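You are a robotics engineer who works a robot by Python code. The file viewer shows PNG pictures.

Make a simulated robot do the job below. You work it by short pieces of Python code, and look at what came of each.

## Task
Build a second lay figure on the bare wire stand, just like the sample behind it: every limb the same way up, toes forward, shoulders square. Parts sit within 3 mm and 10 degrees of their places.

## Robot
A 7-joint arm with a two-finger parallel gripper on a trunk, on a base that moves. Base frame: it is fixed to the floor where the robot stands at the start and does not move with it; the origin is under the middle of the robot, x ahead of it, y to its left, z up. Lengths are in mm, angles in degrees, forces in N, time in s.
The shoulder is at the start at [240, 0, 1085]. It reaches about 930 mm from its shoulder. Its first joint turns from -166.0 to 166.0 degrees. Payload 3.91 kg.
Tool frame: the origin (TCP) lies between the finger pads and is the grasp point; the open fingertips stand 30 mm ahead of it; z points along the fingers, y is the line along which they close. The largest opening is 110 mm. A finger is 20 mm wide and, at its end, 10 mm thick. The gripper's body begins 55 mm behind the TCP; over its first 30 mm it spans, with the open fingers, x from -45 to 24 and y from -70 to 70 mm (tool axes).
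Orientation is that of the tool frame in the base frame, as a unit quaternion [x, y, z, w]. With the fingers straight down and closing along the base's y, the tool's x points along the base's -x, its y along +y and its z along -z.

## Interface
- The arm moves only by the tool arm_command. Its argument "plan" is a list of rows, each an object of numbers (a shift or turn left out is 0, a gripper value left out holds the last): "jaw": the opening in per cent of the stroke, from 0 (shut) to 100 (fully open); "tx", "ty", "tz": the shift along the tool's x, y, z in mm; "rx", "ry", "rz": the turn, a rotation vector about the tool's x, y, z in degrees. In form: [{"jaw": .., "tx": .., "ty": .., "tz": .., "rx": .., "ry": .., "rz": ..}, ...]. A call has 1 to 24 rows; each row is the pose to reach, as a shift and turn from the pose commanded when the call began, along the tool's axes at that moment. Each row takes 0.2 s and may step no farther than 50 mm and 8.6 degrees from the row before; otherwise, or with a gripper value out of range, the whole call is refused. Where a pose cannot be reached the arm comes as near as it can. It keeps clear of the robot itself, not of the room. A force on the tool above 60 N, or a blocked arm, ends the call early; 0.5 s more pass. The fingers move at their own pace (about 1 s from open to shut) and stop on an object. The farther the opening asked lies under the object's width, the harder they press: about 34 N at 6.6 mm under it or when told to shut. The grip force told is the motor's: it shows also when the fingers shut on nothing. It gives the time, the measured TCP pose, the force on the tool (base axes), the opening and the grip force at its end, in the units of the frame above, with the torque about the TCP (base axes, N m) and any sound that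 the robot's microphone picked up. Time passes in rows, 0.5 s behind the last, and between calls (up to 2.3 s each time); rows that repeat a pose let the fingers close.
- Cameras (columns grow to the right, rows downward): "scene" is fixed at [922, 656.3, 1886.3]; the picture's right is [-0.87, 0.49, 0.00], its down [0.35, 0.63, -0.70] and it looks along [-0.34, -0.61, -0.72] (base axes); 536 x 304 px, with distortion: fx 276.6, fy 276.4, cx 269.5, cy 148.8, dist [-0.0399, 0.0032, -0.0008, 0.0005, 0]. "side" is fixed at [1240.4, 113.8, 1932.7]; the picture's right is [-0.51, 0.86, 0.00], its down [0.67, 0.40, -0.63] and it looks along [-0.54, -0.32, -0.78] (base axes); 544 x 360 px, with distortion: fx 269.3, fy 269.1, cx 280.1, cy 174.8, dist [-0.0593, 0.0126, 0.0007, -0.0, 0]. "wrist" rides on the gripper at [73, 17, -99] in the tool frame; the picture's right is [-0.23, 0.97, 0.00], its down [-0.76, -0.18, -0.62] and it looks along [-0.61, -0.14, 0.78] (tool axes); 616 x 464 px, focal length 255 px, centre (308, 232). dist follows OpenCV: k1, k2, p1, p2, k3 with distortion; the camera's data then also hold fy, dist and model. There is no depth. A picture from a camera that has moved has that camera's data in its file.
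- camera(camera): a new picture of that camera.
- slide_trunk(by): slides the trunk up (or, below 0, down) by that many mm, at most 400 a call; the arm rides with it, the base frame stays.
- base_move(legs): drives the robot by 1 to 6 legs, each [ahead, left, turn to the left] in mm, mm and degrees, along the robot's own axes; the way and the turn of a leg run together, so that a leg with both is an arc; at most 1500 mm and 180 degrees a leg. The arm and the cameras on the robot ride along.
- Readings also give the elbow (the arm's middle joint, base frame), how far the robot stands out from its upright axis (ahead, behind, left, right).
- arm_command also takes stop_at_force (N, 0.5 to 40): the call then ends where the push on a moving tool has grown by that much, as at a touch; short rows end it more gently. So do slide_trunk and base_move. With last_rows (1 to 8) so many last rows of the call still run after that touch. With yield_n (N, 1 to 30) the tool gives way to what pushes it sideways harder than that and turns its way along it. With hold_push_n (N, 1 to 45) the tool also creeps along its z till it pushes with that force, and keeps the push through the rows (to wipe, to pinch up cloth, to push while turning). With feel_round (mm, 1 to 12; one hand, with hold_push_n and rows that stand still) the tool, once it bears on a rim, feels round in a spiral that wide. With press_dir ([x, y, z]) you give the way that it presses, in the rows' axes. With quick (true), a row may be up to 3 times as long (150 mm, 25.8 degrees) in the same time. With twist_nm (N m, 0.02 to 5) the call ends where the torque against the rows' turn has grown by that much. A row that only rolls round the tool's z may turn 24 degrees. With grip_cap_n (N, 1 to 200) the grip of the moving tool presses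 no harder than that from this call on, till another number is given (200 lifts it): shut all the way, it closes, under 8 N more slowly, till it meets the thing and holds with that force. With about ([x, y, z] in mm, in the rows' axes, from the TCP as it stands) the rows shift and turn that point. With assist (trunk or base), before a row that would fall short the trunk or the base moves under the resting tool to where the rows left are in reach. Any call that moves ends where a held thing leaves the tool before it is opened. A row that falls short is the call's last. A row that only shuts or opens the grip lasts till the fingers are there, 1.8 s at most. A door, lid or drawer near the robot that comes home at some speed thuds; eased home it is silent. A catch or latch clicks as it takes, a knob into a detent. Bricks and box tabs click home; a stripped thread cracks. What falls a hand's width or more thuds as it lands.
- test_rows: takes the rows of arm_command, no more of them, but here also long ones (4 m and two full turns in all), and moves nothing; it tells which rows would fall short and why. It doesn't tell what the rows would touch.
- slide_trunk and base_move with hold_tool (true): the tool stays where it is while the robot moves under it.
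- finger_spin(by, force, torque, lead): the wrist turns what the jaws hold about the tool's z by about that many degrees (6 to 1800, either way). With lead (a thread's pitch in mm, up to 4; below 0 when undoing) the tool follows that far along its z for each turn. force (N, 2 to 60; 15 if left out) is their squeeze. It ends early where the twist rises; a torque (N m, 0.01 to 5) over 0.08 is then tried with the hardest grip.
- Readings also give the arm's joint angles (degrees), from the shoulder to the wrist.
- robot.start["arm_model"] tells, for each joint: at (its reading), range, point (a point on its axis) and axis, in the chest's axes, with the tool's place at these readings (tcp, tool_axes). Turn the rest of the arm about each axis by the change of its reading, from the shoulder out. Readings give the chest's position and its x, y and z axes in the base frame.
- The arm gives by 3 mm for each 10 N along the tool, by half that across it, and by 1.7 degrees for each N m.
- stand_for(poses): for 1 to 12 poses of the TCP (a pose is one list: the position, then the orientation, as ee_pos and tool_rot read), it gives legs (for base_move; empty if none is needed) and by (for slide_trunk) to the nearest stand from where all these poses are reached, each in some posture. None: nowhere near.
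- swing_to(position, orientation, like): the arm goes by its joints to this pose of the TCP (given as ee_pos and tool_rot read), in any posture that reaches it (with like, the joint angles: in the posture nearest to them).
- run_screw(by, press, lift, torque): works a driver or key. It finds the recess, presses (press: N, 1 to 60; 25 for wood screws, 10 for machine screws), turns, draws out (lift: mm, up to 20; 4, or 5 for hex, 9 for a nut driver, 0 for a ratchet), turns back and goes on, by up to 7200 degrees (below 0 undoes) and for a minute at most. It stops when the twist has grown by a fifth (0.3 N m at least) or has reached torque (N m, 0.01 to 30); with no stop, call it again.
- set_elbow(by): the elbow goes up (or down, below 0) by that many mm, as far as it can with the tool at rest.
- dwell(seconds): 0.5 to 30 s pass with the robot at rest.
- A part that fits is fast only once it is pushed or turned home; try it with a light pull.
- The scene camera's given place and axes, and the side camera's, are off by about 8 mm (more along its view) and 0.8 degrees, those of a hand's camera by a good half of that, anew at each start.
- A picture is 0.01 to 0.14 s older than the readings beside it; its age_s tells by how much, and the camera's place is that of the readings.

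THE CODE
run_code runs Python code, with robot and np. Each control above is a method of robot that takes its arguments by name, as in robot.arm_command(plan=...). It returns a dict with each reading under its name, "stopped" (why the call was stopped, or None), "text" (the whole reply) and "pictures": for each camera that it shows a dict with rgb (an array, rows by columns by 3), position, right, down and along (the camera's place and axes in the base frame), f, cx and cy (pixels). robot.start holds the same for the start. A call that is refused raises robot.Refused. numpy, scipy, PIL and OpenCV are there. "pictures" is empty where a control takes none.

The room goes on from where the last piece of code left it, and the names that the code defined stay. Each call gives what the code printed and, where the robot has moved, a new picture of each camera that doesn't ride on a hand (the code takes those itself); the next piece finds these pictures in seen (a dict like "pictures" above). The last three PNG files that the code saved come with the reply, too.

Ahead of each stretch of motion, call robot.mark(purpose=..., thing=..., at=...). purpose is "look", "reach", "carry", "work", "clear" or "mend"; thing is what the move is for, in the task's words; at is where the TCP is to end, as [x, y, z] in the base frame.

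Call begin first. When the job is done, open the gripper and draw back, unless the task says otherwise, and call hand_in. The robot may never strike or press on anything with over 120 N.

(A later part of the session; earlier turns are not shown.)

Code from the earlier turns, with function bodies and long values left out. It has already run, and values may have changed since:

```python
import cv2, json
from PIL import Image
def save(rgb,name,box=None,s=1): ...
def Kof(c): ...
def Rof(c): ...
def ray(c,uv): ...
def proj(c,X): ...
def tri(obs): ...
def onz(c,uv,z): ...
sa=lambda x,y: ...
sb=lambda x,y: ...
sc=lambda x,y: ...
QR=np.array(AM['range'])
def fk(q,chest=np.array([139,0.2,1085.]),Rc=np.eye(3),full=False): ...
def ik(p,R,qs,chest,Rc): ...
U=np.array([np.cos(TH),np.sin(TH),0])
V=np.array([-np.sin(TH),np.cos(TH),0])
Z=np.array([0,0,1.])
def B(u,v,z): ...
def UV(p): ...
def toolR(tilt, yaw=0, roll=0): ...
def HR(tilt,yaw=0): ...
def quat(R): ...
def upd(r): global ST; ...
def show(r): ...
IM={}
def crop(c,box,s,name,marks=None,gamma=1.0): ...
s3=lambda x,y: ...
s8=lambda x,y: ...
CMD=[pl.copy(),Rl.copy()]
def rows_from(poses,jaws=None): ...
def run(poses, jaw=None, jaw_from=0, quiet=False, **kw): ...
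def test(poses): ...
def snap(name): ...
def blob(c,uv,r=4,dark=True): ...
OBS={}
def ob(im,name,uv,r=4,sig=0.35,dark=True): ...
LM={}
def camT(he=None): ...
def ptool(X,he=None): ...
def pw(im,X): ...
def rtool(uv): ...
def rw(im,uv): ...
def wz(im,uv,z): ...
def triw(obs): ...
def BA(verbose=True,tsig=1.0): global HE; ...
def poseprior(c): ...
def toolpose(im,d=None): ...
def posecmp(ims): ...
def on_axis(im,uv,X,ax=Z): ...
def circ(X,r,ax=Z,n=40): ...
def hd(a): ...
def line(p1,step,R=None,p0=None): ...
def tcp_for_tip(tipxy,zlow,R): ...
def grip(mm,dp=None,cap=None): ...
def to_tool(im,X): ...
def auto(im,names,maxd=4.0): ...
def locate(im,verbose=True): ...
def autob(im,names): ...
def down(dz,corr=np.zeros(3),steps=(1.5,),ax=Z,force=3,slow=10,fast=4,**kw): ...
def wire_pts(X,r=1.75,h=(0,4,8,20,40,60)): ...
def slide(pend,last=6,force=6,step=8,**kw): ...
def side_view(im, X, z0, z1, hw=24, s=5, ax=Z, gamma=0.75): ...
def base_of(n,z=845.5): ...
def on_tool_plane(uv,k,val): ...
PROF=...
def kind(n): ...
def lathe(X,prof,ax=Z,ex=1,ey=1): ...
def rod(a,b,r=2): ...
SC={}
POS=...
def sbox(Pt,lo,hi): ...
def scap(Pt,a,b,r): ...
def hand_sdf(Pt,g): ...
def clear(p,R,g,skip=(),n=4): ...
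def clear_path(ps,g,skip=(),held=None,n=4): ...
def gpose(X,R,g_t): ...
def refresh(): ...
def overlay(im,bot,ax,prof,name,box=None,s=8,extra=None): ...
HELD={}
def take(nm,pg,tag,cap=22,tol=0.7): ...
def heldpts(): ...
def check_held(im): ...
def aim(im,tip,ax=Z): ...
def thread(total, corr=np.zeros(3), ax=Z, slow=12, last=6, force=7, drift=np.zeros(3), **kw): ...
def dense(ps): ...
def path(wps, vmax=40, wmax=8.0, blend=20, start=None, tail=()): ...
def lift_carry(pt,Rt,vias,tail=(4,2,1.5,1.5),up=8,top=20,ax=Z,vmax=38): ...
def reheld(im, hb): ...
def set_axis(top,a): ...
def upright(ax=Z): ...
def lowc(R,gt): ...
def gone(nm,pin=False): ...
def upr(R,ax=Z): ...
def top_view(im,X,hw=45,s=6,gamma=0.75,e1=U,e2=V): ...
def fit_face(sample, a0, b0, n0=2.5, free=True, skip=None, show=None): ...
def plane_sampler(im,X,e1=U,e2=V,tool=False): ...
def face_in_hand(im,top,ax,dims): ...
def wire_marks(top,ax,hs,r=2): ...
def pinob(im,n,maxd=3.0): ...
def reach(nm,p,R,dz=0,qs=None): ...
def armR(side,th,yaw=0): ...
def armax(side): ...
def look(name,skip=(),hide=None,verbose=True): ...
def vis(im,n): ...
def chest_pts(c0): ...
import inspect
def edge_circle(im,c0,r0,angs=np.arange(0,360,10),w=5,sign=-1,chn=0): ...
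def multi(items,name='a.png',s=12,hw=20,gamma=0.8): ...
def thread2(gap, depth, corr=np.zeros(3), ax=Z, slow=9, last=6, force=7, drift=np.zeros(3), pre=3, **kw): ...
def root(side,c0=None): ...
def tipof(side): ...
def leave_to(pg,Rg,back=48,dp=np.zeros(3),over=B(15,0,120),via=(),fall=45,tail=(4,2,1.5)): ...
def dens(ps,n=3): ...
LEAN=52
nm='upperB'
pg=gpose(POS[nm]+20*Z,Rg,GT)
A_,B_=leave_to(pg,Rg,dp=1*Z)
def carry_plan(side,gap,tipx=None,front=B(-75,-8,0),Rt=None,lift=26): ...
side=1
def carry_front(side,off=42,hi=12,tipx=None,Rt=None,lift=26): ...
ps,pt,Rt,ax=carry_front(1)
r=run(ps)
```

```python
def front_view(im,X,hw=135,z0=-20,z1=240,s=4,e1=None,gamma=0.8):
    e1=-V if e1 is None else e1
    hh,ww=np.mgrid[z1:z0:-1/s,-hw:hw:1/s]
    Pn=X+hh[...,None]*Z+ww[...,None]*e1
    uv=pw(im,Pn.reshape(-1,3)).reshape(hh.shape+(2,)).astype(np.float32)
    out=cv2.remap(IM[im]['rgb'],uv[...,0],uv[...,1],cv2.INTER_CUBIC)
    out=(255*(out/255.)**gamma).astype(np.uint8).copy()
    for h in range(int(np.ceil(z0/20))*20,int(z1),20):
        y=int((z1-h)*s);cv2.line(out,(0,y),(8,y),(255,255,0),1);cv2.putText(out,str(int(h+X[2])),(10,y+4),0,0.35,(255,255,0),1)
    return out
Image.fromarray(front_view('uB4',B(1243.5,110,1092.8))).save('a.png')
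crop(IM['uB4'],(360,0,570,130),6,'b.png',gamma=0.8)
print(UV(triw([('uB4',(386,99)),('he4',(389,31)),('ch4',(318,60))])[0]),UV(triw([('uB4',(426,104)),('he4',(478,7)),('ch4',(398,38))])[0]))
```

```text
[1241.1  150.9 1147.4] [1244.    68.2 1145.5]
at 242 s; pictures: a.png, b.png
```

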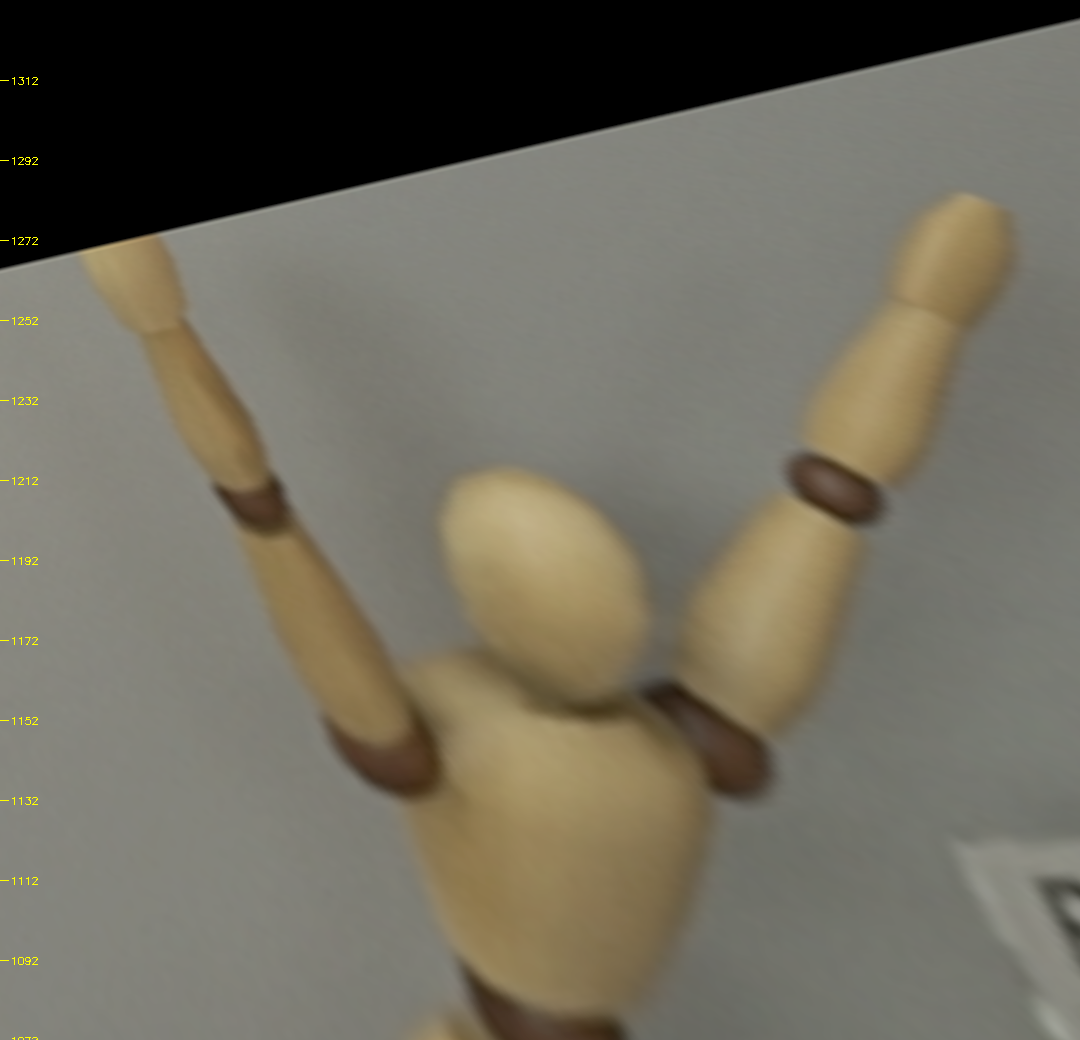

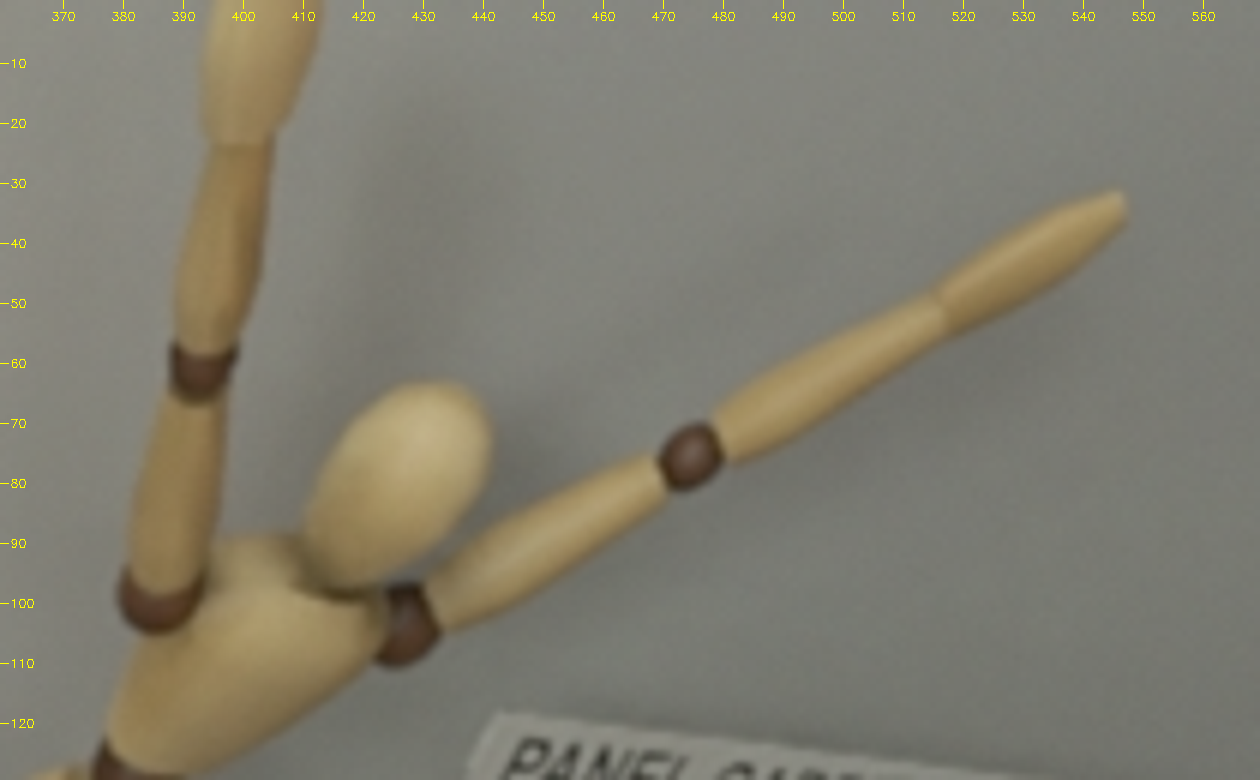

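```python
XL,e=triw([('he4',(80.5,228.3)),('uB4',(299.9,163.3))]);print(UV(XL),e)
XR,e=triw([('he4',(546.5,135.8)),('uB4',(502.2,171.7))]);print(UV(XR),e)
print(UV(tipof(1)),UV(tipof(-1)))
def on_plane(im,uv,X,n):
    o,d=rw(im,uv);return o+d*((X-o)@n)/(d@n)
print(UV(on_plane('uB4',(299.9,163.3),tipof(1),armax(1))), UV(toolpose('uB4')[0]-CMD[0]))
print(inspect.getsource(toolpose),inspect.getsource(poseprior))
m=np.array([root(1)+h*armax(1) for h in np.arange(0,126,8)]);m2=np.array([root(-1)+h*armax(-1) for h in np.arange(0,126,8)])
crop(IM['uB4'],(280,150,340,210),14,'a.png',marks=pw('uB4',m),gamma=0.7)
crop(IM['uB4'],(340,155,520,245),7,'b.png',marks=pw('uB4',m2),gamma=0.7)
```

```text
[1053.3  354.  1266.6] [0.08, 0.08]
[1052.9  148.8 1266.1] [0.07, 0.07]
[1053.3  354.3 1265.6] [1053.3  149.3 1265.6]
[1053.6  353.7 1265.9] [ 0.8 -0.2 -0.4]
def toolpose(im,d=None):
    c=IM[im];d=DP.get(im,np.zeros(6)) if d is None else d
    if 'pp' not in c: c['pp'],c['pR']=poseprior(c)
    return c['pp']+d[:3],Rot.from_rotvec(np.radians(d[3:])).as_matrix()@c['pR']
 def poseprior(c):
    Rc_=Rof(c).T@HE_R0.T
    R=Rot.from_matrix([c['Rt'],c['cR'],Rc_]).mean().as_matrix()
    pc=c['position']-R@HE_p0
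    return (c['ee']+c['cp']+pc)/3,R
at 242 s; pictures: a.png, b.png
```

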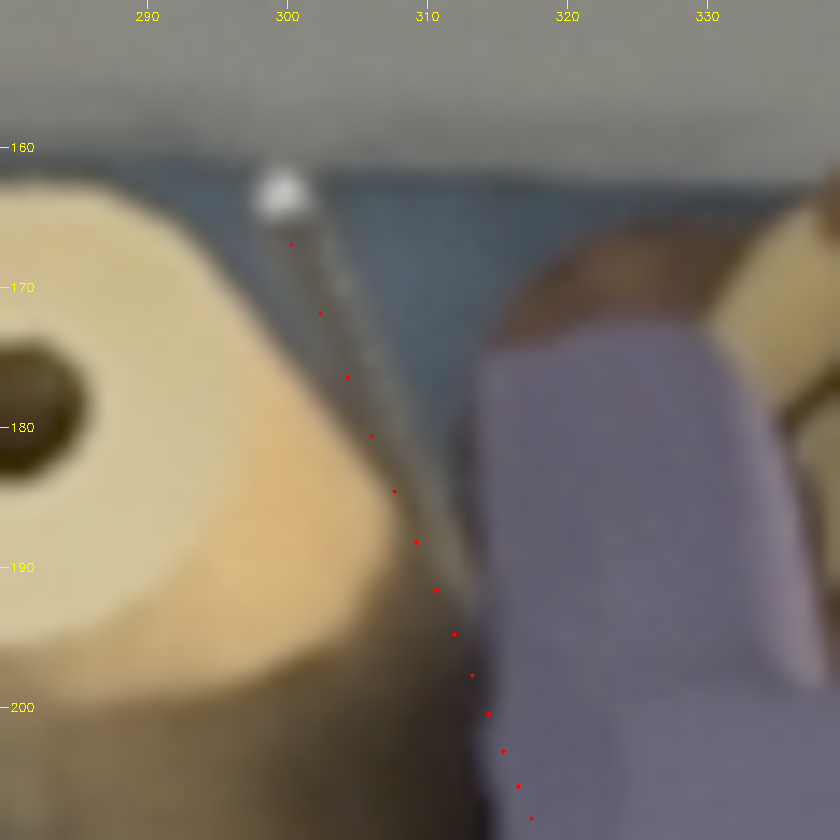

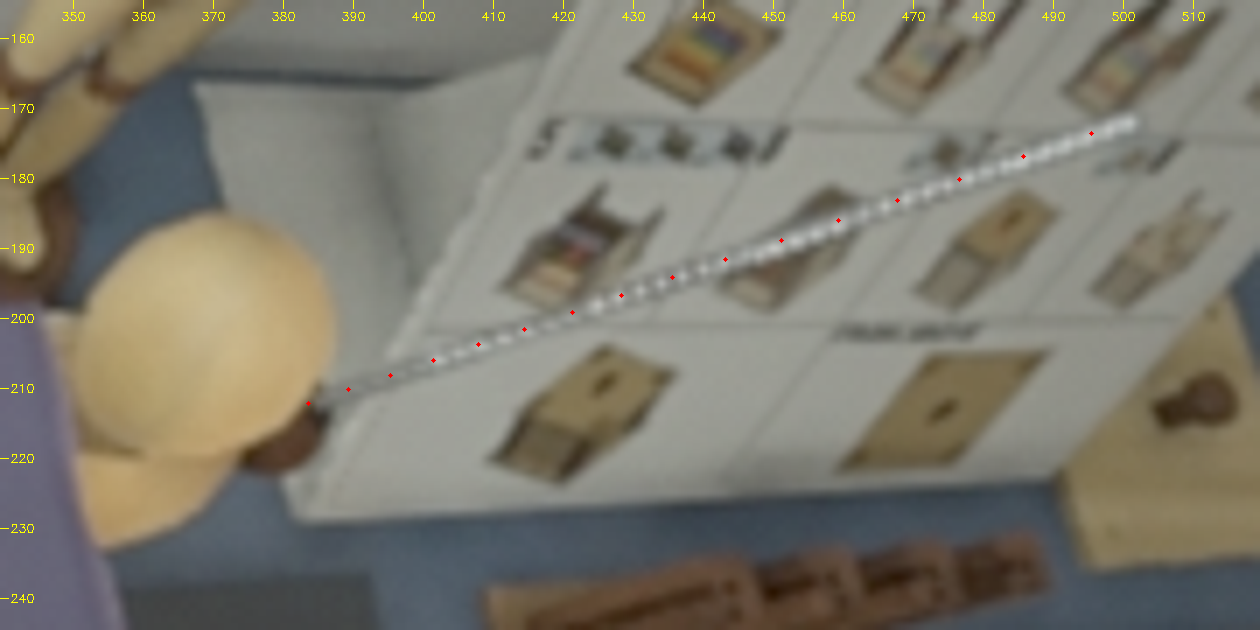

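```python
TIP={1:B(1053.4,353.9,1266.4),-1:XR.copy()}
LM['tipR']=on_plane('uB4',(502.2,171.7),XR,U)
for n,uv in (('sEr',(474.5,75.5)),('sEl',(393,61)),('sW',(382,130))):
    b=blob(IM['uB4'],uv,9);LM[n]=on_plane('uB4',b,B(1243,110,0),U);print(n,b,UV(LM[n]))
def over_tip(tp,ax,Rt,gap=3.5,bias=np.zeros(3)):
    pt=tp+gap*ax-Rt@HELD['bot']-bias
    ps=path([(pt+B(-5,0,0)+7*ax,Rt,18),(pt,Rt,8)],blend=8,tail=(2,1.5,1.5));return ps,pt
ps,pt=over_tip(TIP[1],ax,Rt,bias=B(0.6,0,-0.2))
print([UV(p+R@HELD['bot']-TIP[1]).round(1).tolist() for p,R in ps])
r=run(ps)
snap('uB5');check_held('uB5')
for n in ('sEr','sEl','sW'): print(n,ob('uB5',n,pw('uB5',LM[n]),9,0.4)-pw('uB5',LM[n]))
crop(IM['uB5'],(0,0,616,330),2,'b.png',gamma=0.8,marks=pw('uB5',np.array([LM[n] for n in ('tipR','sEr','sEl','sW','brass1','brass2')])))
m=np.array([TIP[1]-h*armax(1) for h in np.arange(0,126,10)])
multi([('uB5',pw('uB5',LM['tipR']),pw('uB5',LM['tipR'])),('uB5',(314,234),pw('uB5',m))],s=13)
```

```text
sEr [474.7  76.4] [1243.    36.1 1210.3]
sEl [393.1  61.9] [1243.   180.5 1206.5]
sW [381.5 131.3] [1243.   105.7 1071.3]
[[-34.3, 5.8, 9.7], [-20.2, 5.4, 9.6], [-7.6, 4.8, 9.2], [-3.5, 3.6, 6.9], [-2.3, 2.8, 5.4], [-1.5, 2.2, 4.4], [-0.6, 1.6, 3.3]]
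t 243.4 stop None uvz [1040.2  371.3 1294.8] F [-0.4  0.2 -0.5] M [-0.01, 0.02, -0.05] grip 20.5 19.5 q [-45.8 101.6  63.8  47.9  71.8  66.3  -4.9] elbow [ 567.8  343.9 1245.3] chest [259.6, -15.2, 1160.5]
    ["joints allow a turn about the tool's z of: [170.0, -170.0]"]
   meas-cmd [ 1.3  1.6 -1.5] [0.04, -0.24, -0.05]
held bore moved px [-0.1, -0.19]
sEr [ 0.7 -0.1]
sEl [0.7 0.3]
sW [0.4 0.7]
at 243 s; pictures: scene, side, b.png, a.png
```

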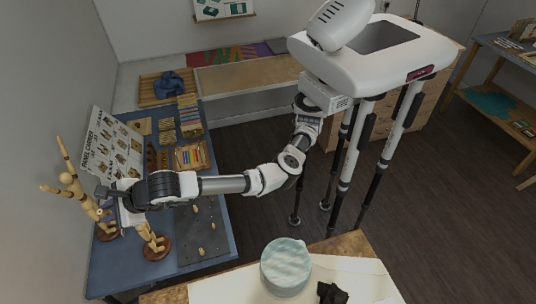

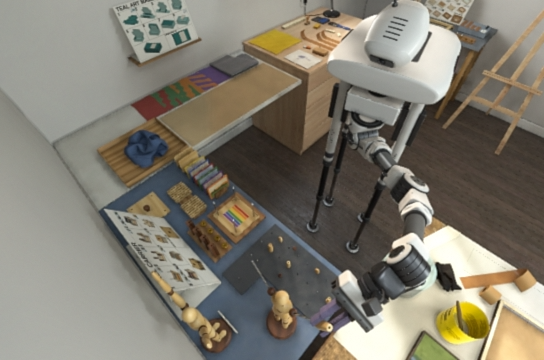

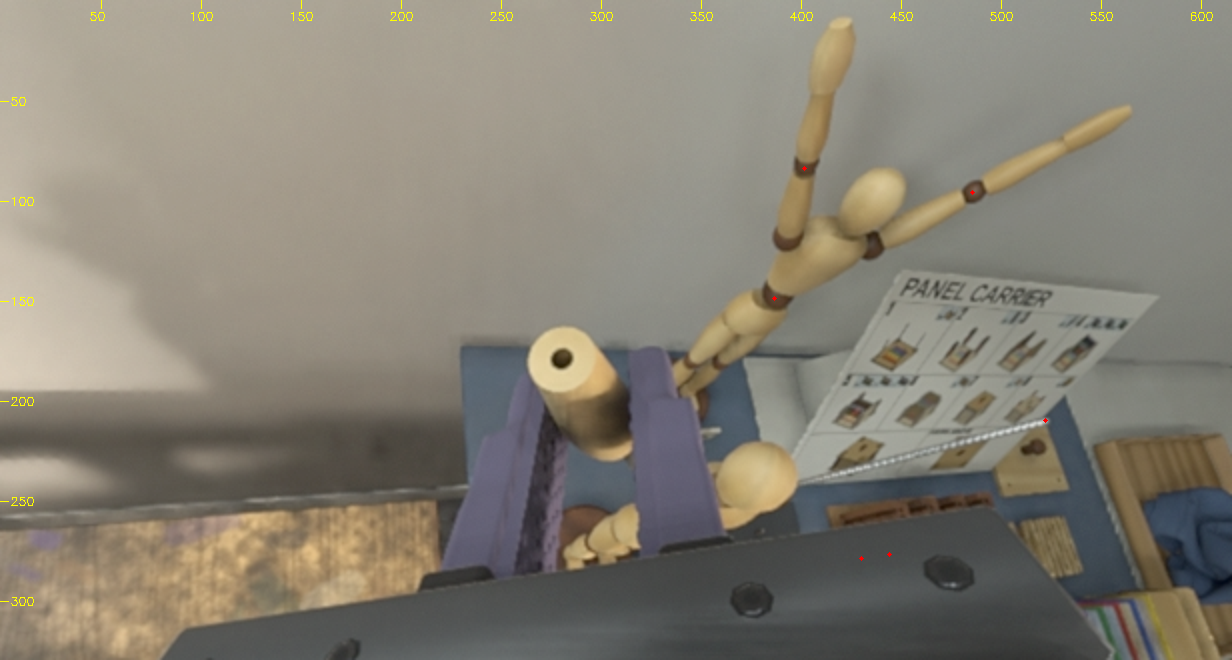

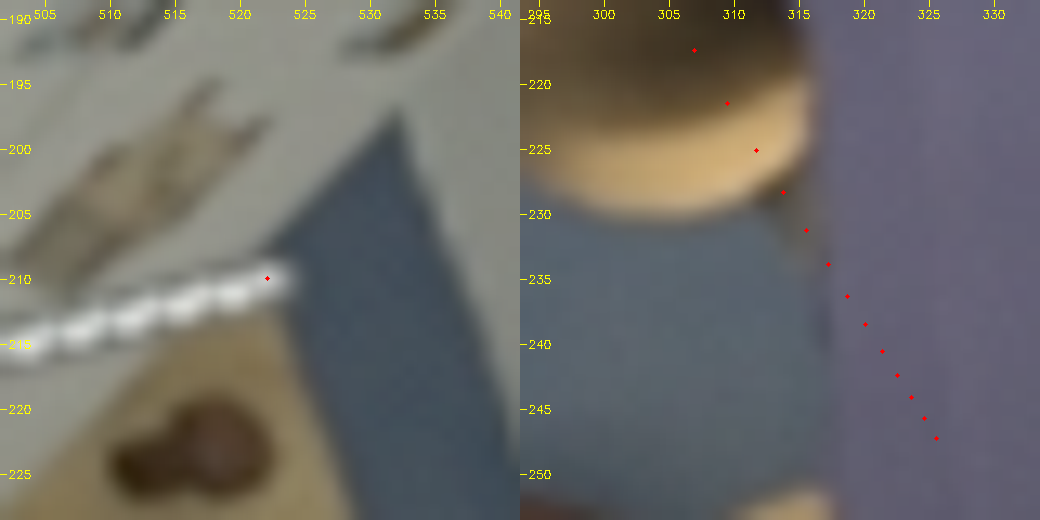

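```python
ob('uB5','tipR',(523.3,209.7),0,0.4)
p,R=locate('uB5');lat,al=aim('uB5',TIP[1],ax)
print('across (tool y)',lat@R[:,1], pw('uB5',TIP[1]-35*ax))
```

```text
uB5 true-cmd [0.92, 1.51, -0.81] rot [0.04, -0.24, -0.05] {'sEr': 0.2, 'sEl': 0.2, 'sW': 0.5, 'tipR': 0.3}
tip - bottom: lateral [-0.41, -1.45, 0.77] along -3.7 axis [-0.3, 46.8, 88.4]
across (tool y) 1.638117643259633 [315.5 229.9]
at 243 s; pictures: none, as the robot has not moved
```

```python
k=CMD[1].copy();p0=CMD[0]+0.9*lat
r=run([(p0-ax*d,k) for d in (0.5,2,3.5,5,6.5,8,9.5,11,13,15,17)],stop_at_force=3)
snap('uB6');check_held('uB6')
for n in ('sEr','sEl','sW'): ob('uB6',n,pw('uB6',LM[n]),9,0.4)
locate('uB6')
m=np.array([TIP[1]-h*armax(1) for h in np.arange(0,126,10)])
multi([('uB6',pw('uB6',LM['tipR']),pw('uB6',LM['tipR'])),('uB6',(314,234),pw('uB6',m))],s=13)
```

```text
t 246.0 stop None uvz [1040.2  360.9 1281.5] F [0.3 0.8 0.6] M [0.03, 0.01, -0.01] grip 20.5 19.5 q [-47.6 100.   64.6  53.   72.7  64.2  -7.5] elbow [ 560.   349.3 1235.2] chest [259.5, -15.1, 1160.6]
    ["joints allow a turn about the tool's z of: [180.0, -170.0]"]
   meas-cmd [ 1.7  0.5 -0.5] [0.1, -0.21, 0.1]
held bore moved px [-0.11, -0.16]
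uB6 true-cmd [1.03, 0.41, -0.2] rot [-0.02, -0.13, -0.01] {'sEr': 0.2, 'sEl': 0.0, 'sW': 0.4}
at 246 s; pictures: scene, side, a.png
```

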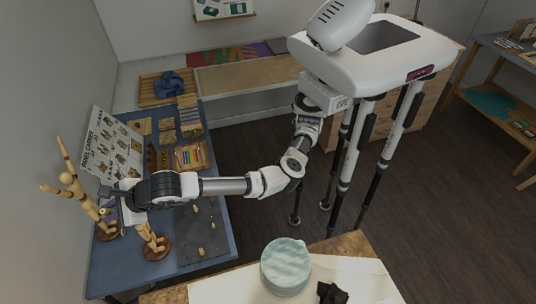

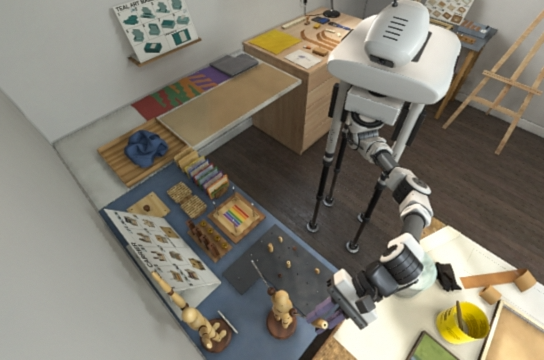

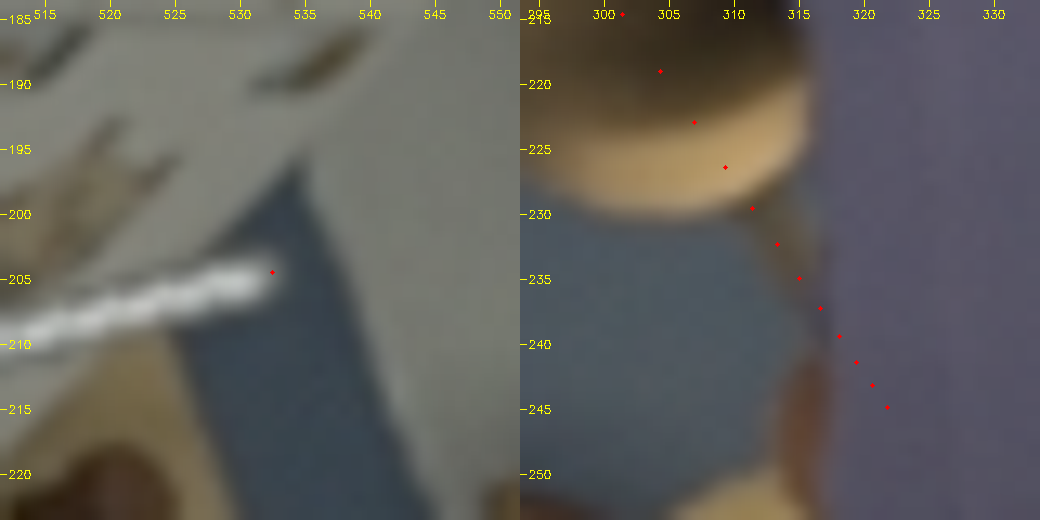

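```python
def slide_on(dist,ax,last=6,force=3,drift=np.zeros(3)):
    k=CMD[1].copy();p0=CMD[0].copy();m_=dist-last;n=max(1,min(20,int(np.ceil(m_/5))))
    ds=list(m_*np.arange(1,n+1)/n)+list(m_+np.arange(1.5,last+1e-6,1.5))
    r=run([(p0-ax*d+drift*d/dist,k) for d in ds],stop_at_force=force)
    if r['stopped']:
        d=(p0-np.array(r['ee_pos']))@ax;CMD[1]=k;CMD[0]=p0-ax*d+drift*d/dist;print('went',round(d,1),'of',dist)
    return r
r=slide_on(112.5,ax)
snap('uB7');check_held('uB7');p,R=toolpose('uB7')
print('bottom above root',(p+R@HELD['bot']-root(1))@ax,UV(p+R@HELD['bot']-root(1)))
crop(IM['uB7'],(0,0,616,330),2,'b.png',gamma=0.8,marks=pw('uB7',np.array([TIP[1],LM['tipR'],root(-1),root(1)])))
```

```text
t 251.4 stop None uvz [1039.9  308.2 1181.6] F [-0.3  0.6  1.8] M [-0.06, -0.03, 0.02] grip 20.5 20.3 q [-53.3  91.7  71.3  73.   79.9  52.6 -18.1] elbow [ 534.6  375.5 1179.7] chest [259.4, -15.1, 1160.6]
    ["joints allow a turn about the tool's z of: [190.0, -160.0]"]
   meas-cmd [ 1.4  0.6 -1.1] [-0.19, -0.29, -0.14]
held bore moved px [-12.01, -13.1]
bottom above root -0.6499158651029934 [-0.3 -1.9  0.3]
at 251 s; pictures: scene, side, b.png
```

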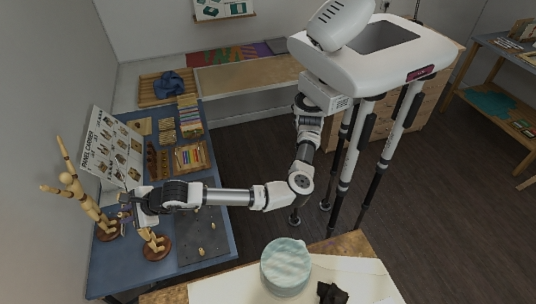

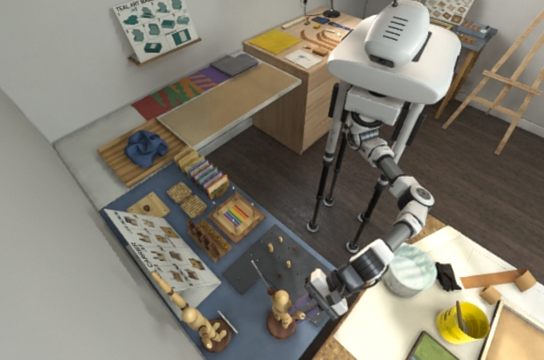

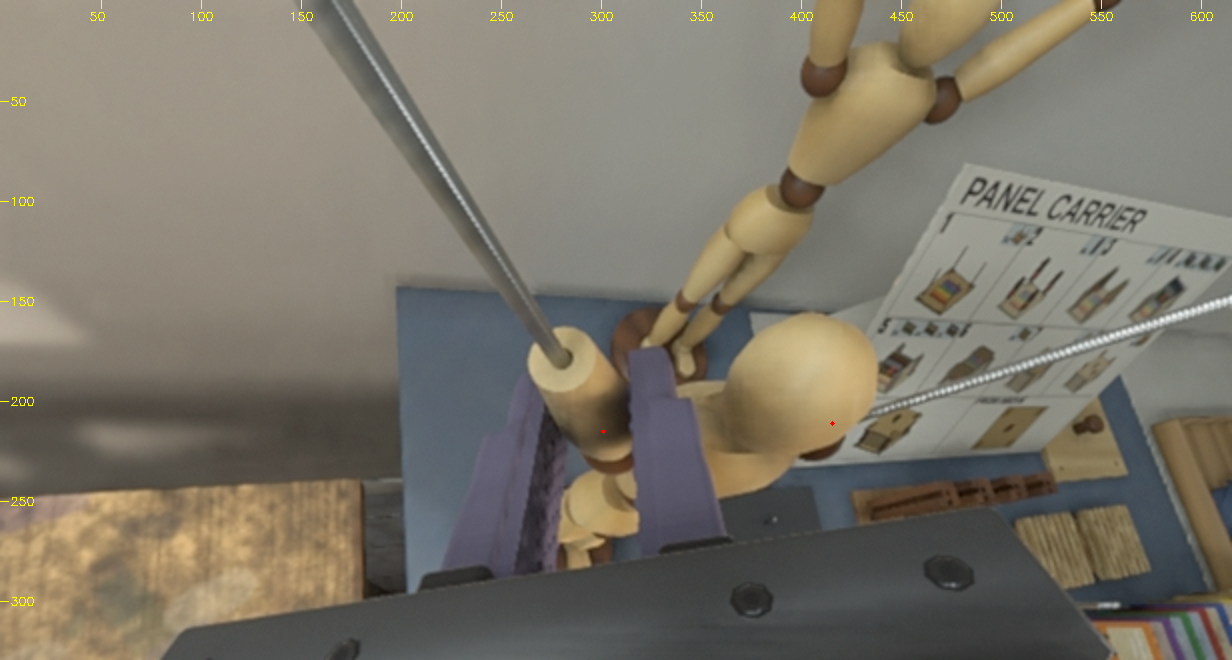

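```python
for im,n in (('kB3','kneeB'),('kA3','kneeA')):
    p,R=toolpose(im);th=np.degrees(np.arccos(-R[2,2]));print(im,round(th,1),'top',UV(LM[n]),'centre in tool',(LM[n]-8.8*Z-p)@R,'low',p[2]+lowc(R,np.zeros(3)))
qn=np.array([-45.8,101.6,63.8,47.9,71.8,66.3,-4.9])
print(QR.T)
for side in (1,-1):
  for th in (15,25,35,45):
    for yaw in ((0,20,40) if side>0 else (0,)):
        R=armR(side,th,yaw);p=gpose(TIP[side]+16*armax(side),R,(-5,0,27))
        q=reach(f'{side} th{th} yaw{yaw}',p,R,75)
print(robot.start.keys())
```

```text
kB3 25.1 top [819.8 143.7 863.9] centre in tool [-2.6 -0.7 26.6] low 848.8998481512361
kA3 25.0 top [933.1   3.3 863.9] centre in tool [-2.1  0.6 27.2] low 849.1841113446918
[[-164.  -66. -147.    2. -164. -115. -172.]
 [ 164.  124.  147.  147.  164.  115.  172.]]
1 th15 yaw0 75 [-26. 113.  90.  11.  52.  99.  11.] err 84.7 elbow [ 634.   240.7 1305.2] d 723
1 th15 yaw20 75 [-25. 114.  94.  11.  54.  98.  -8.] err 83.0 elbow [ 636.4  233.4 1309.4] d 723
1 th15 yaw40 75 [-24. 115.  98.  11.  56.  99. -27.] err 86.4 elbow [ 639.1  226.  1312.6] d 723
1 th25 yaw0 75 [-27. 113.  85.  11.  56.  93.  11.] err 53.1 elbow [ 631.2  245.6 1304.5] d 723
1 th25 yaw20 75 [-25. 114.  85.  11.  64.  93.  -8.] err 50.2 elbow [ 635.2  233.1 1312. ] d 723
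1 th25 yaw40 75 [-23. 115.  91.  11.  66.  94. -27.] err 56.0 elbow [ 640.   220.1 1317.1] d 723
1 th35 yaw0 75 [-28. 111.  68.  11.  70.  88.  11.] err 21.1 elbow [ 629.2  250.1 1302.4] d 723
1 th35 yaw20 75 [-25. 113.  73.  11.  78.  88.  -9.] err 16.9 elbow [ 634.9  232.5 1313.3] d 723
1 th35 yaw40 75 [-22. 115.  80.  11.  83.  90. -28.] err 25.2 elbow [ 641.8  213.7 1320.2] d 723
1 th45 yaw0 75 [-39. 105.  64.  33.  70.  77.   2.] err 0.0 elbow [ 593.6  308.6 1273.7] d 710
1 th45 yaw20 75 [-39. 110.  72.  38.  77.  76. -22.] err 0.0 elbow [ 590.6  300.7 1295.5] d 704
1 th45 yaw40 75 [-29. 114.  80.  27.  85.  83. -37.] err 0.0 elbow [ 621.6  249.6 1317.2] d 717
-1 th15 yaw0 75 [  1. 118.  97.  25. 102. 102.  -2.] err 0.0 elbow [ 672.8   92.2 1330.7] d 718
-1 th25 yaw0 75 [-15. 121.  92.  52.  98.  94. -15.] err 0.0 elbow [ 644.1  172.4 1348.2] d 678
-1 th35 yaw0 75 [-25. 122.  89.  67. 100.  84. -22.] err 0.0 elbow [ 618.   217.9 1354.3] d 639
-1 th45 yaw0 75 [-33. 121.  85.  79. 106.  76. -28.] err 0.0 elbow [ 596.2  254.7 1349.5] d 600
dict_keys(['stopped', 'text', 'clock', 'ee_pos', 'tool_rot', 'wrist_force', 'moment', 'grip_width', 'finger_force', 'joint angles', 'elbow', 'trunk travel left (down, up)', 'robot x, y, heading', 'stands out', 'chest position', 'chest axes', 'pictures', 'arm_model'])
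at 251 s; pictures: none, as the robot has not moved
```

```python
print({k:round(IM[k]['gw'],1) for k in IM if 'gw' in IM[k]})
def padmarks(g,sgn):
    y=sgn*g/2
    return ptool(np.array([[x,y,z] for x,z in [(10,30),(5,30),(0,30),(-5,30),(-10,30),(-10,25),(-10,20),(-10,10),(10,25),(10,20),(10,10)]]))
its=[]
for im in ('W0','look1','fB1','wa1','fA1','kB2'):
    g=IM[im]['gw'];m=padmarks(g,-1);its.append((im,m[2],m))
multi(its,s=7,hw=30,gamma=0.55)
```

```text
{'look1': 110.0, 'fB1': 60.2, 'W0': 110, 'fB2': 45.4, 'fB3': 32.2, 'fB4': 17.7, 'fB5': 17.7, 'fB6': 17.7, 'fB7': 17.7, 'fB8': 17.7, 'fB9': 17.4, 'fB10': 17.4, 'fB11': 17.4, 'fA1': 32.2, 'fA2': 32.2, 'fA3': 17.6, 'fA4': 17.6, 'fA5': 17.6, 'fA6': 17.6, 'fA7': 17.6, 'sB1': 33.4, 'sB2': 33.4, 'sB3': 21.6, 'sB4': 21.6, 'sB5': 21.6, 'sB6': 21.6, 'sA2': 36.7, 'sA3': 21.6, 'sA4': 21.6, 'sA5': 21.6, 'sA6': 21.6, 'kB2': 29.3, 'kB3': 19.4, 'kB4': 19.4, 'kB5': 19.4, 'tA2': 40.5, 'tA3': 27.9, 'tA4': 27.9, 'tA5': 27.9, 'kA2': 28.1, 'kA3': 19.6, 'kA4': 19.6, 'kA5': 19.6, 'tB2': 41.3, 'tB3': 27.5, 'tB4': 27.4, 'tB5': 27.4, 'pv2': 73.5, 'pv3': 58.1, 'pv4': 58.1, 'pv5': 58.1, 'pv6': 58.1, 'pv7': 72.2, 'wa1': 42.0, 'wa2': 42.0, 'wa3': 28.9, 'wa4': 28.9, 'wa5': 28.9, 'wa6': 28.9, 'ch1': 75.5, 'ch2': 75.5, 'ch3': 60.1, 'ch4': 60.2, 'ch5': 60.2, 'ch6': 60.2, 'he2': 46.1, 'he3': 34.4, 'he4': 34.4, 'he5': 34.4, 'uB2': 36.5, 'uB3': 20.5, 'uB4': 20.5, 'uB5': 20.5, 'uB6': 20.5, 'uB7': 20.5}
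at 251 s; pictures: a.png
```

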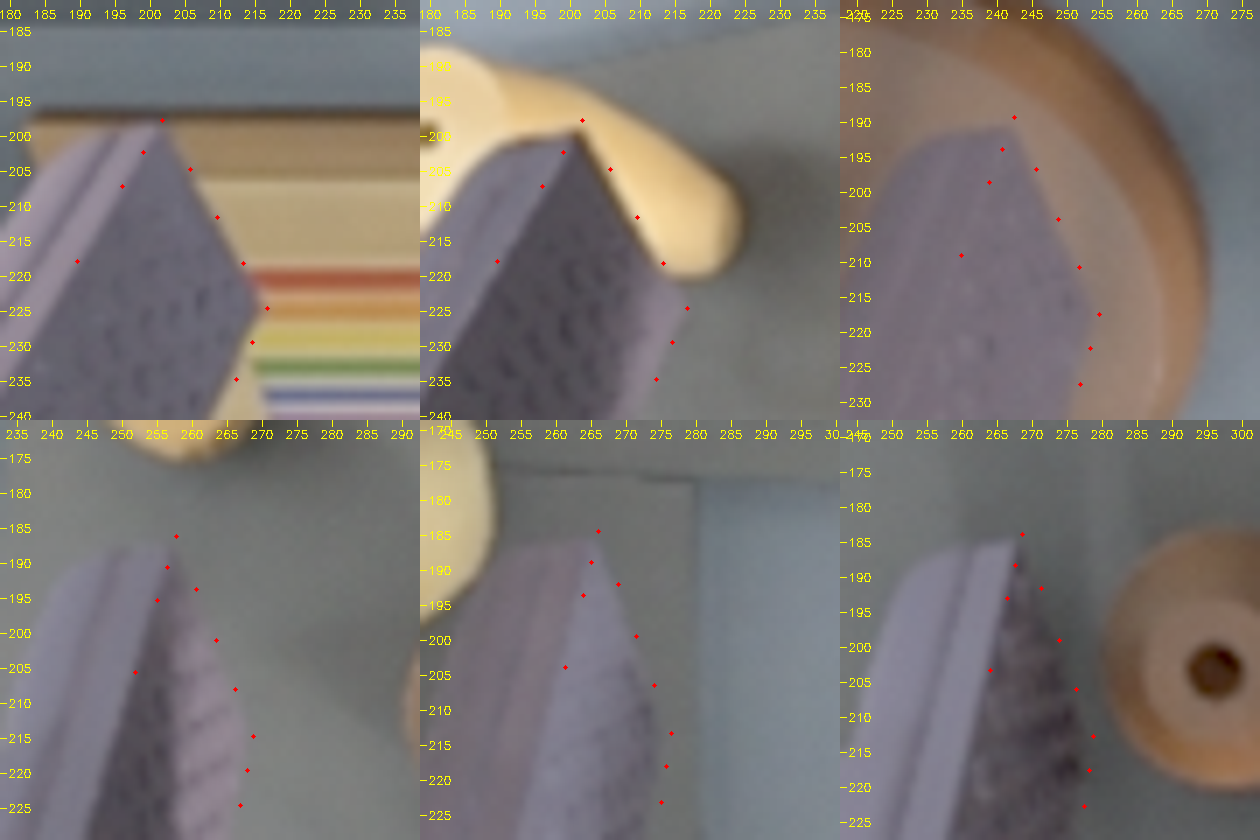

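```python
its=[]
for n in ('elbowB','elbowA'):
    cand=[]
    for im in IM:
        if (im,n) in OBS and 'cp' in IM[im]:
            o,_=rw(im,(308,232));d=LM[n]-o;cand.append((np.linalg.norm(d),np.degrees(np.arccos(-d[2]/np.linalg.norm(d))),im))
    cand.sort();print(n,[(round(a),round(b),c) for a,b,c in cand[:12]])
def sph_outline(im,Xc,r_,n=28):
    o,_=rw(im,(308,232));d=Xc-o;L=np.linalg.norm(d);d/=L
    e1=np.cross(d,U);e1/=np.linalg.norm(e1);e2=np.cross(d,e1);a=np.linspace(0,2*np.pi,n,endpoint=False)
    return pw(im,Xc-d*r_**2/L+r_*np.sqrt(1-(r_/L)**2)*(np.outer(np.cos(a),e1)+np.outer(np.sin(a),e2)))
for im,n in (('he2','elbowB'),('uB2','elbowB'),('kB2','elbowA'),('kB2','elbowB'),('kA2','elbowB'),('sA2','elbowB')):
    Xc=LM[n]-6.5*Z;its.append((im,pw(im,Xc),np.vstack([sph_outline(im,Xc,7.7),pw(im,circ(LM[n],4.1,Z,14))])))
multi(its,s=9,hw=23,gamma=0.6)
```

```text
elbowB [(127, 7, 'fB3'), (127, 7, 'fB4'), (139, 25, 'fA3'), (139, 25, 'fA2'), (165, 6, 'fB2'), (167, 33, 'kB3'), (167, 33, 'kB2'), (172, 35, 'he3'), (173, 35, 'he2'), (175, 18, 'sA2'), (175, 18, 'sA3'), (183, 43, 'uB3')]
elbowA [(194, 31, 'sA2'), (247, 38, 'wa1'), (452, 42, 'fB6'), (599, 36, 'W0')]
at 251 s; pictures: a.png
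```

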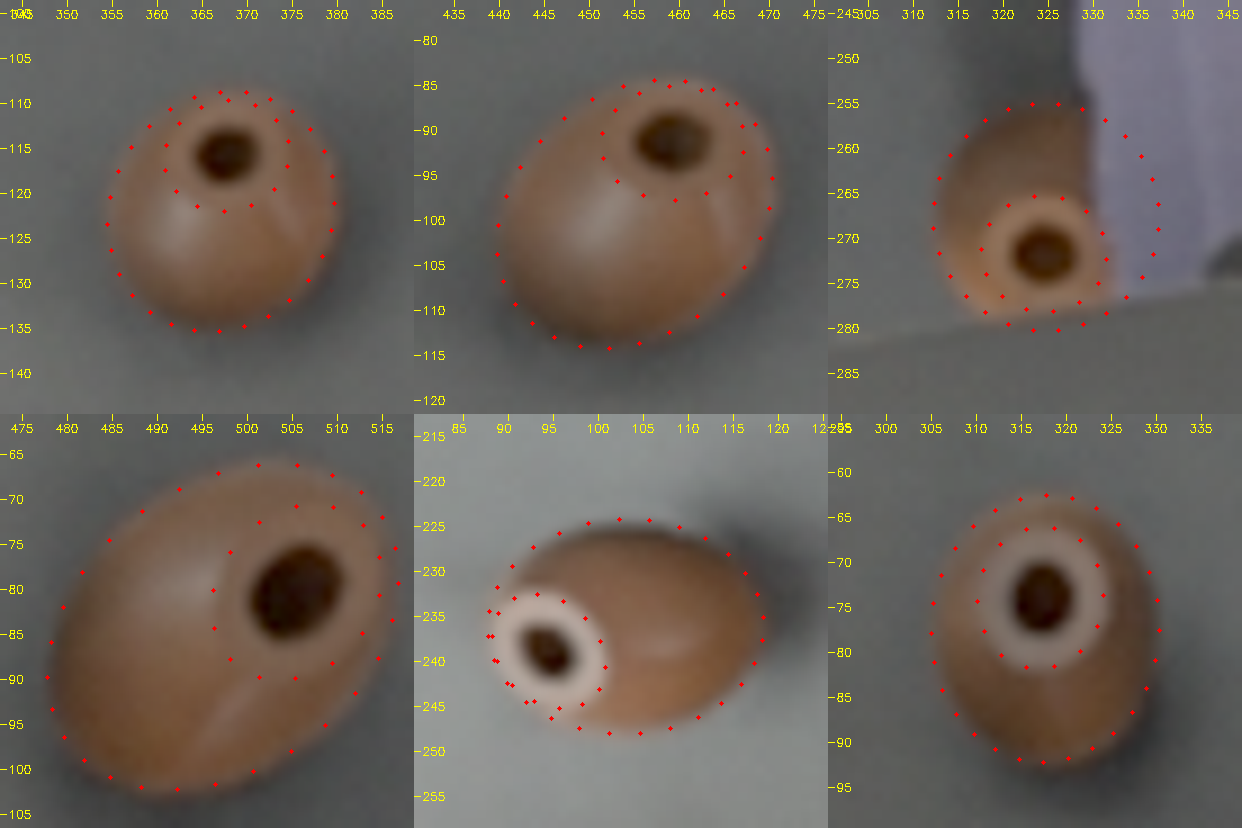

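```python
for im in ('fB3','fB4','fA3','sB3','sA3'):
    p,R=toolpose(im);print(im,'low true',round(p[2]+lowc(R,np.zeros(3)),1),'cmd',round(IM[im]['cp'][2]+lowc(IM[im]['cR'],np.zeros(3)),1))
ob('uB7','sW',pw('uB7',LM['sW']),11,0.6);locate('uB7')
m2=np.array([TIP[-1]-h*armax(-1) for h in np.arange(0,126,8)])
m1=np.array([TIP[1]-h*armax(1) for h in np.arange(0,76,6)])
crop(IM['uB7'],(400,120,616,250),6,'a.png',marks=pw('uB7',m2),gamma=0.7)
crop(IM['uB7'],(130,0,330,200),5,'b.png',marks=pw('uB7',m1),gamma=0.7)
SC['upperL']=lathe(root(1),PROF['upper'],armax(1))
nm='elbowB';print(UV(LM[nm]),UV(POS[nm]))
for yaw in (0,12):
    Rg=HR(44,yaw);GE=np.array([-7.2,0,27.3]);Xc=np.r_[LM[nm][:2],852.3];pg=gpose(Xc,Rg,GE)
    print(yaw,'low',Xc[2]+lowc(Rg,GE),clear(pg,Rg,26,skip=('mat',)))
    R=armR(1,44,12);q=reach('tip',gpose(TIP[1]+17*armax(1),R,GE),R,75)
```

```text
fB3 low true 848.3 cmd 849.0
fB4 low true 849.0 cmd 847.9
fA3 low true 848.8 cmd 848.2
sB3 low true 876.0 cmd 875.4
sA3 low true 876.3 cmd 875.4
uB7 true-cmd [0.46, 0.85, -0.71] rot [-0.04, -0.14, -0.04] {'sW': 0.4}
[933.9 133.8 859.3] [933.9 133.8 845.5]
0 low 848.4127391018004 [(5.9, 'elbowB', 'finger'), (8.7, 'foreA', 'finger'), (29.7, 'upperA', 'body'), (35.9, 'pin_head', 'finger')]
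tip 75 [-37. 109.  69.  33.  74.  77. -11.] err 0.0 elbow [ 597.4  296.7 1290.2] d 711
12 low 848.4127391018004 [(5.3, 'foreA', 'finger'), (5.9, 'elbowB', 'finger'), (14.5, 'upperA', 'body'), (36.6, 'pin_head', 'finger')]
tip 75 [-37. 109.  69.  33.  74.  77. -11.] err 0.0 elbow [ 597.4  296.7 1290.2] d 711
at 251 s; pictures: a.png, b.png
```

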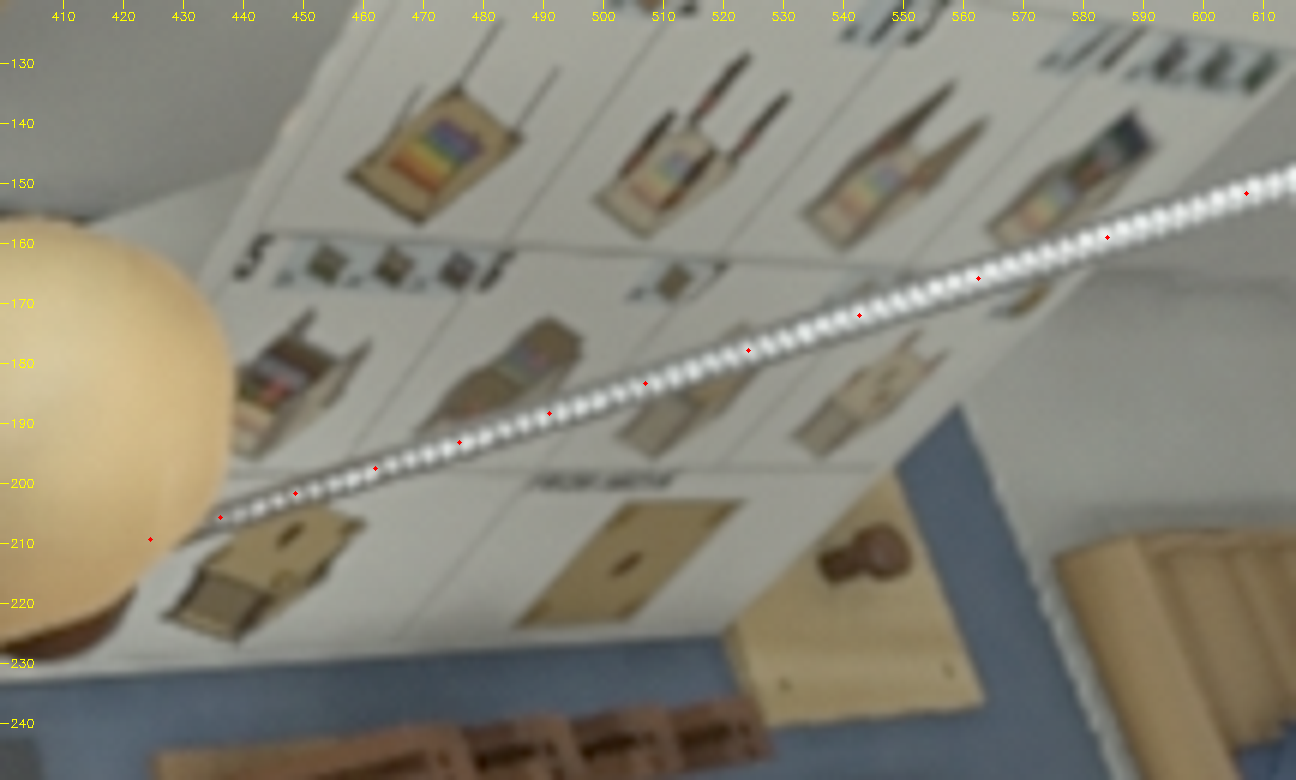

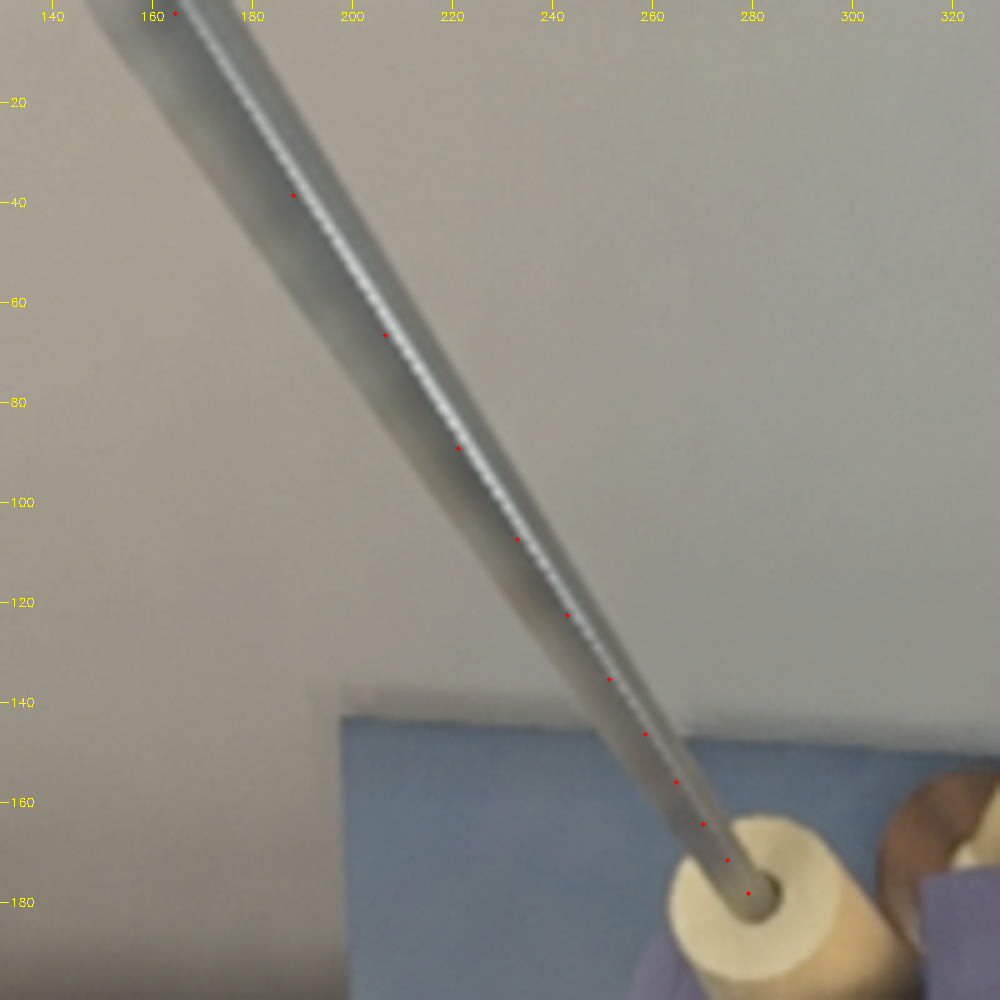

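```python
for yaw in (0,-15,-25):
    Rg=HR(44,yaw);pg=gpose(Xc,Rg,GE)
    print(yaw,clear(pg,Rg,26,skip=('mat',nm),n=3),clear(pg,Rg,14,skip=('mat',nm),n=2));qn=np.array([-77.9,70.2,104.2,119.6,149.5,46.7,-47.4]);reach('g',pg,Rg,75)
Rg=HR(44,-18);pg=gpose(Xc,Rg,GE)
A_,B_=leave_to(pg+3*Z,Rg,dp=0.5*ax,back=50,tail=(4,2,1.5))
print(len(A_),len(B_),[UV(p).round(0).tolist() for p,R in A_+B_])
print(clear_path(dens([(CMD[0],CMD[1])]+A_+B_[:2]),32));print(clear_path(dens(B_[1:]),26,skip=('mat',)));test(A_+B_)
```

```text
0 [(8.7, 'foreA', 'finger'), (29.7, 'upperA', 'body'), (35.9, 'pin_head', 'finger')] [(5.7, 'foreA', 'finger'), (29.7, 'upperA', 'body')]
g 75 [-58.  70.  99. 114. 146.  61. -55.] err 0.0 elbow [ 501.3  366.6 1037.2] d 452
-15 [(3.2, 'foreA', 'finger'), (37.0, 'pin2', 'body'), (37.2, 'pin_head', 'body')] [(3.2, 'foreA', 'finger'), (37.0, 'pin2', 'body')]
g 75 [-60.  76. 102. 111. 132.  46. -37.] err 0.0 elbow [ 491.5  383.  1071.2] d 465
-25 [(0.7, 'foreA', 'finger'), (32.7, 'pin_head', 'body'), (42.1, 'pin2', 'body')] [(1.3, 'foreA', 'finger'), (32.7, 'pin_head', 'body')]
g 75 [-61.  78. 102. 108. 118.  40. -19.] err 0.0 elbow [ 488.5  387.2 1082.2] d 481
4 16 [[1035.0, 309.0, 1186.0], [1031.0, 311.0, 1189.0], [1022.0, 314.0, 1194.0], [1007.0, 318.0, 1203.0], [994.0, 309.0, 1195.0], [985.0, 282.0, 1165.0], [976.0, 256.0, 1134.0], [967.0, 229.0, 1104.0], [958.0, 203.0, 1074.0], [949.0, 176.0, 1043.0], [940.0, 150.0, 1013.0], [932.0, 138.0, 983.0], [926.0, 138.0, 952.0], [922.0, 138.0, 924.0], [921.0, 138.0, 909.0], [921.0, 138.0, 896.0], [921.0, 138.0, 887.0], [921.0, 138.0, 883.0], [921.0, 138.0, 881.0], [921.0, 138.0, 880.0]]
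[(2.9, 'upperL', 'finger', 0), (6.0, 'headF', 'finger', 0), (8.8, 'chestF', 'finger', 0), (67.6, 'waistF', 'finger', 18)]
[(4.6, 'foreA', 'finger', 42), (5.9, 'elbowB', 'finger', 38), (25.4, 'chestF', 'finger', 1), (28.1, 'headF', 'finger', 0)]
every row is in reach
at 251 s; pictures: scene, side
```

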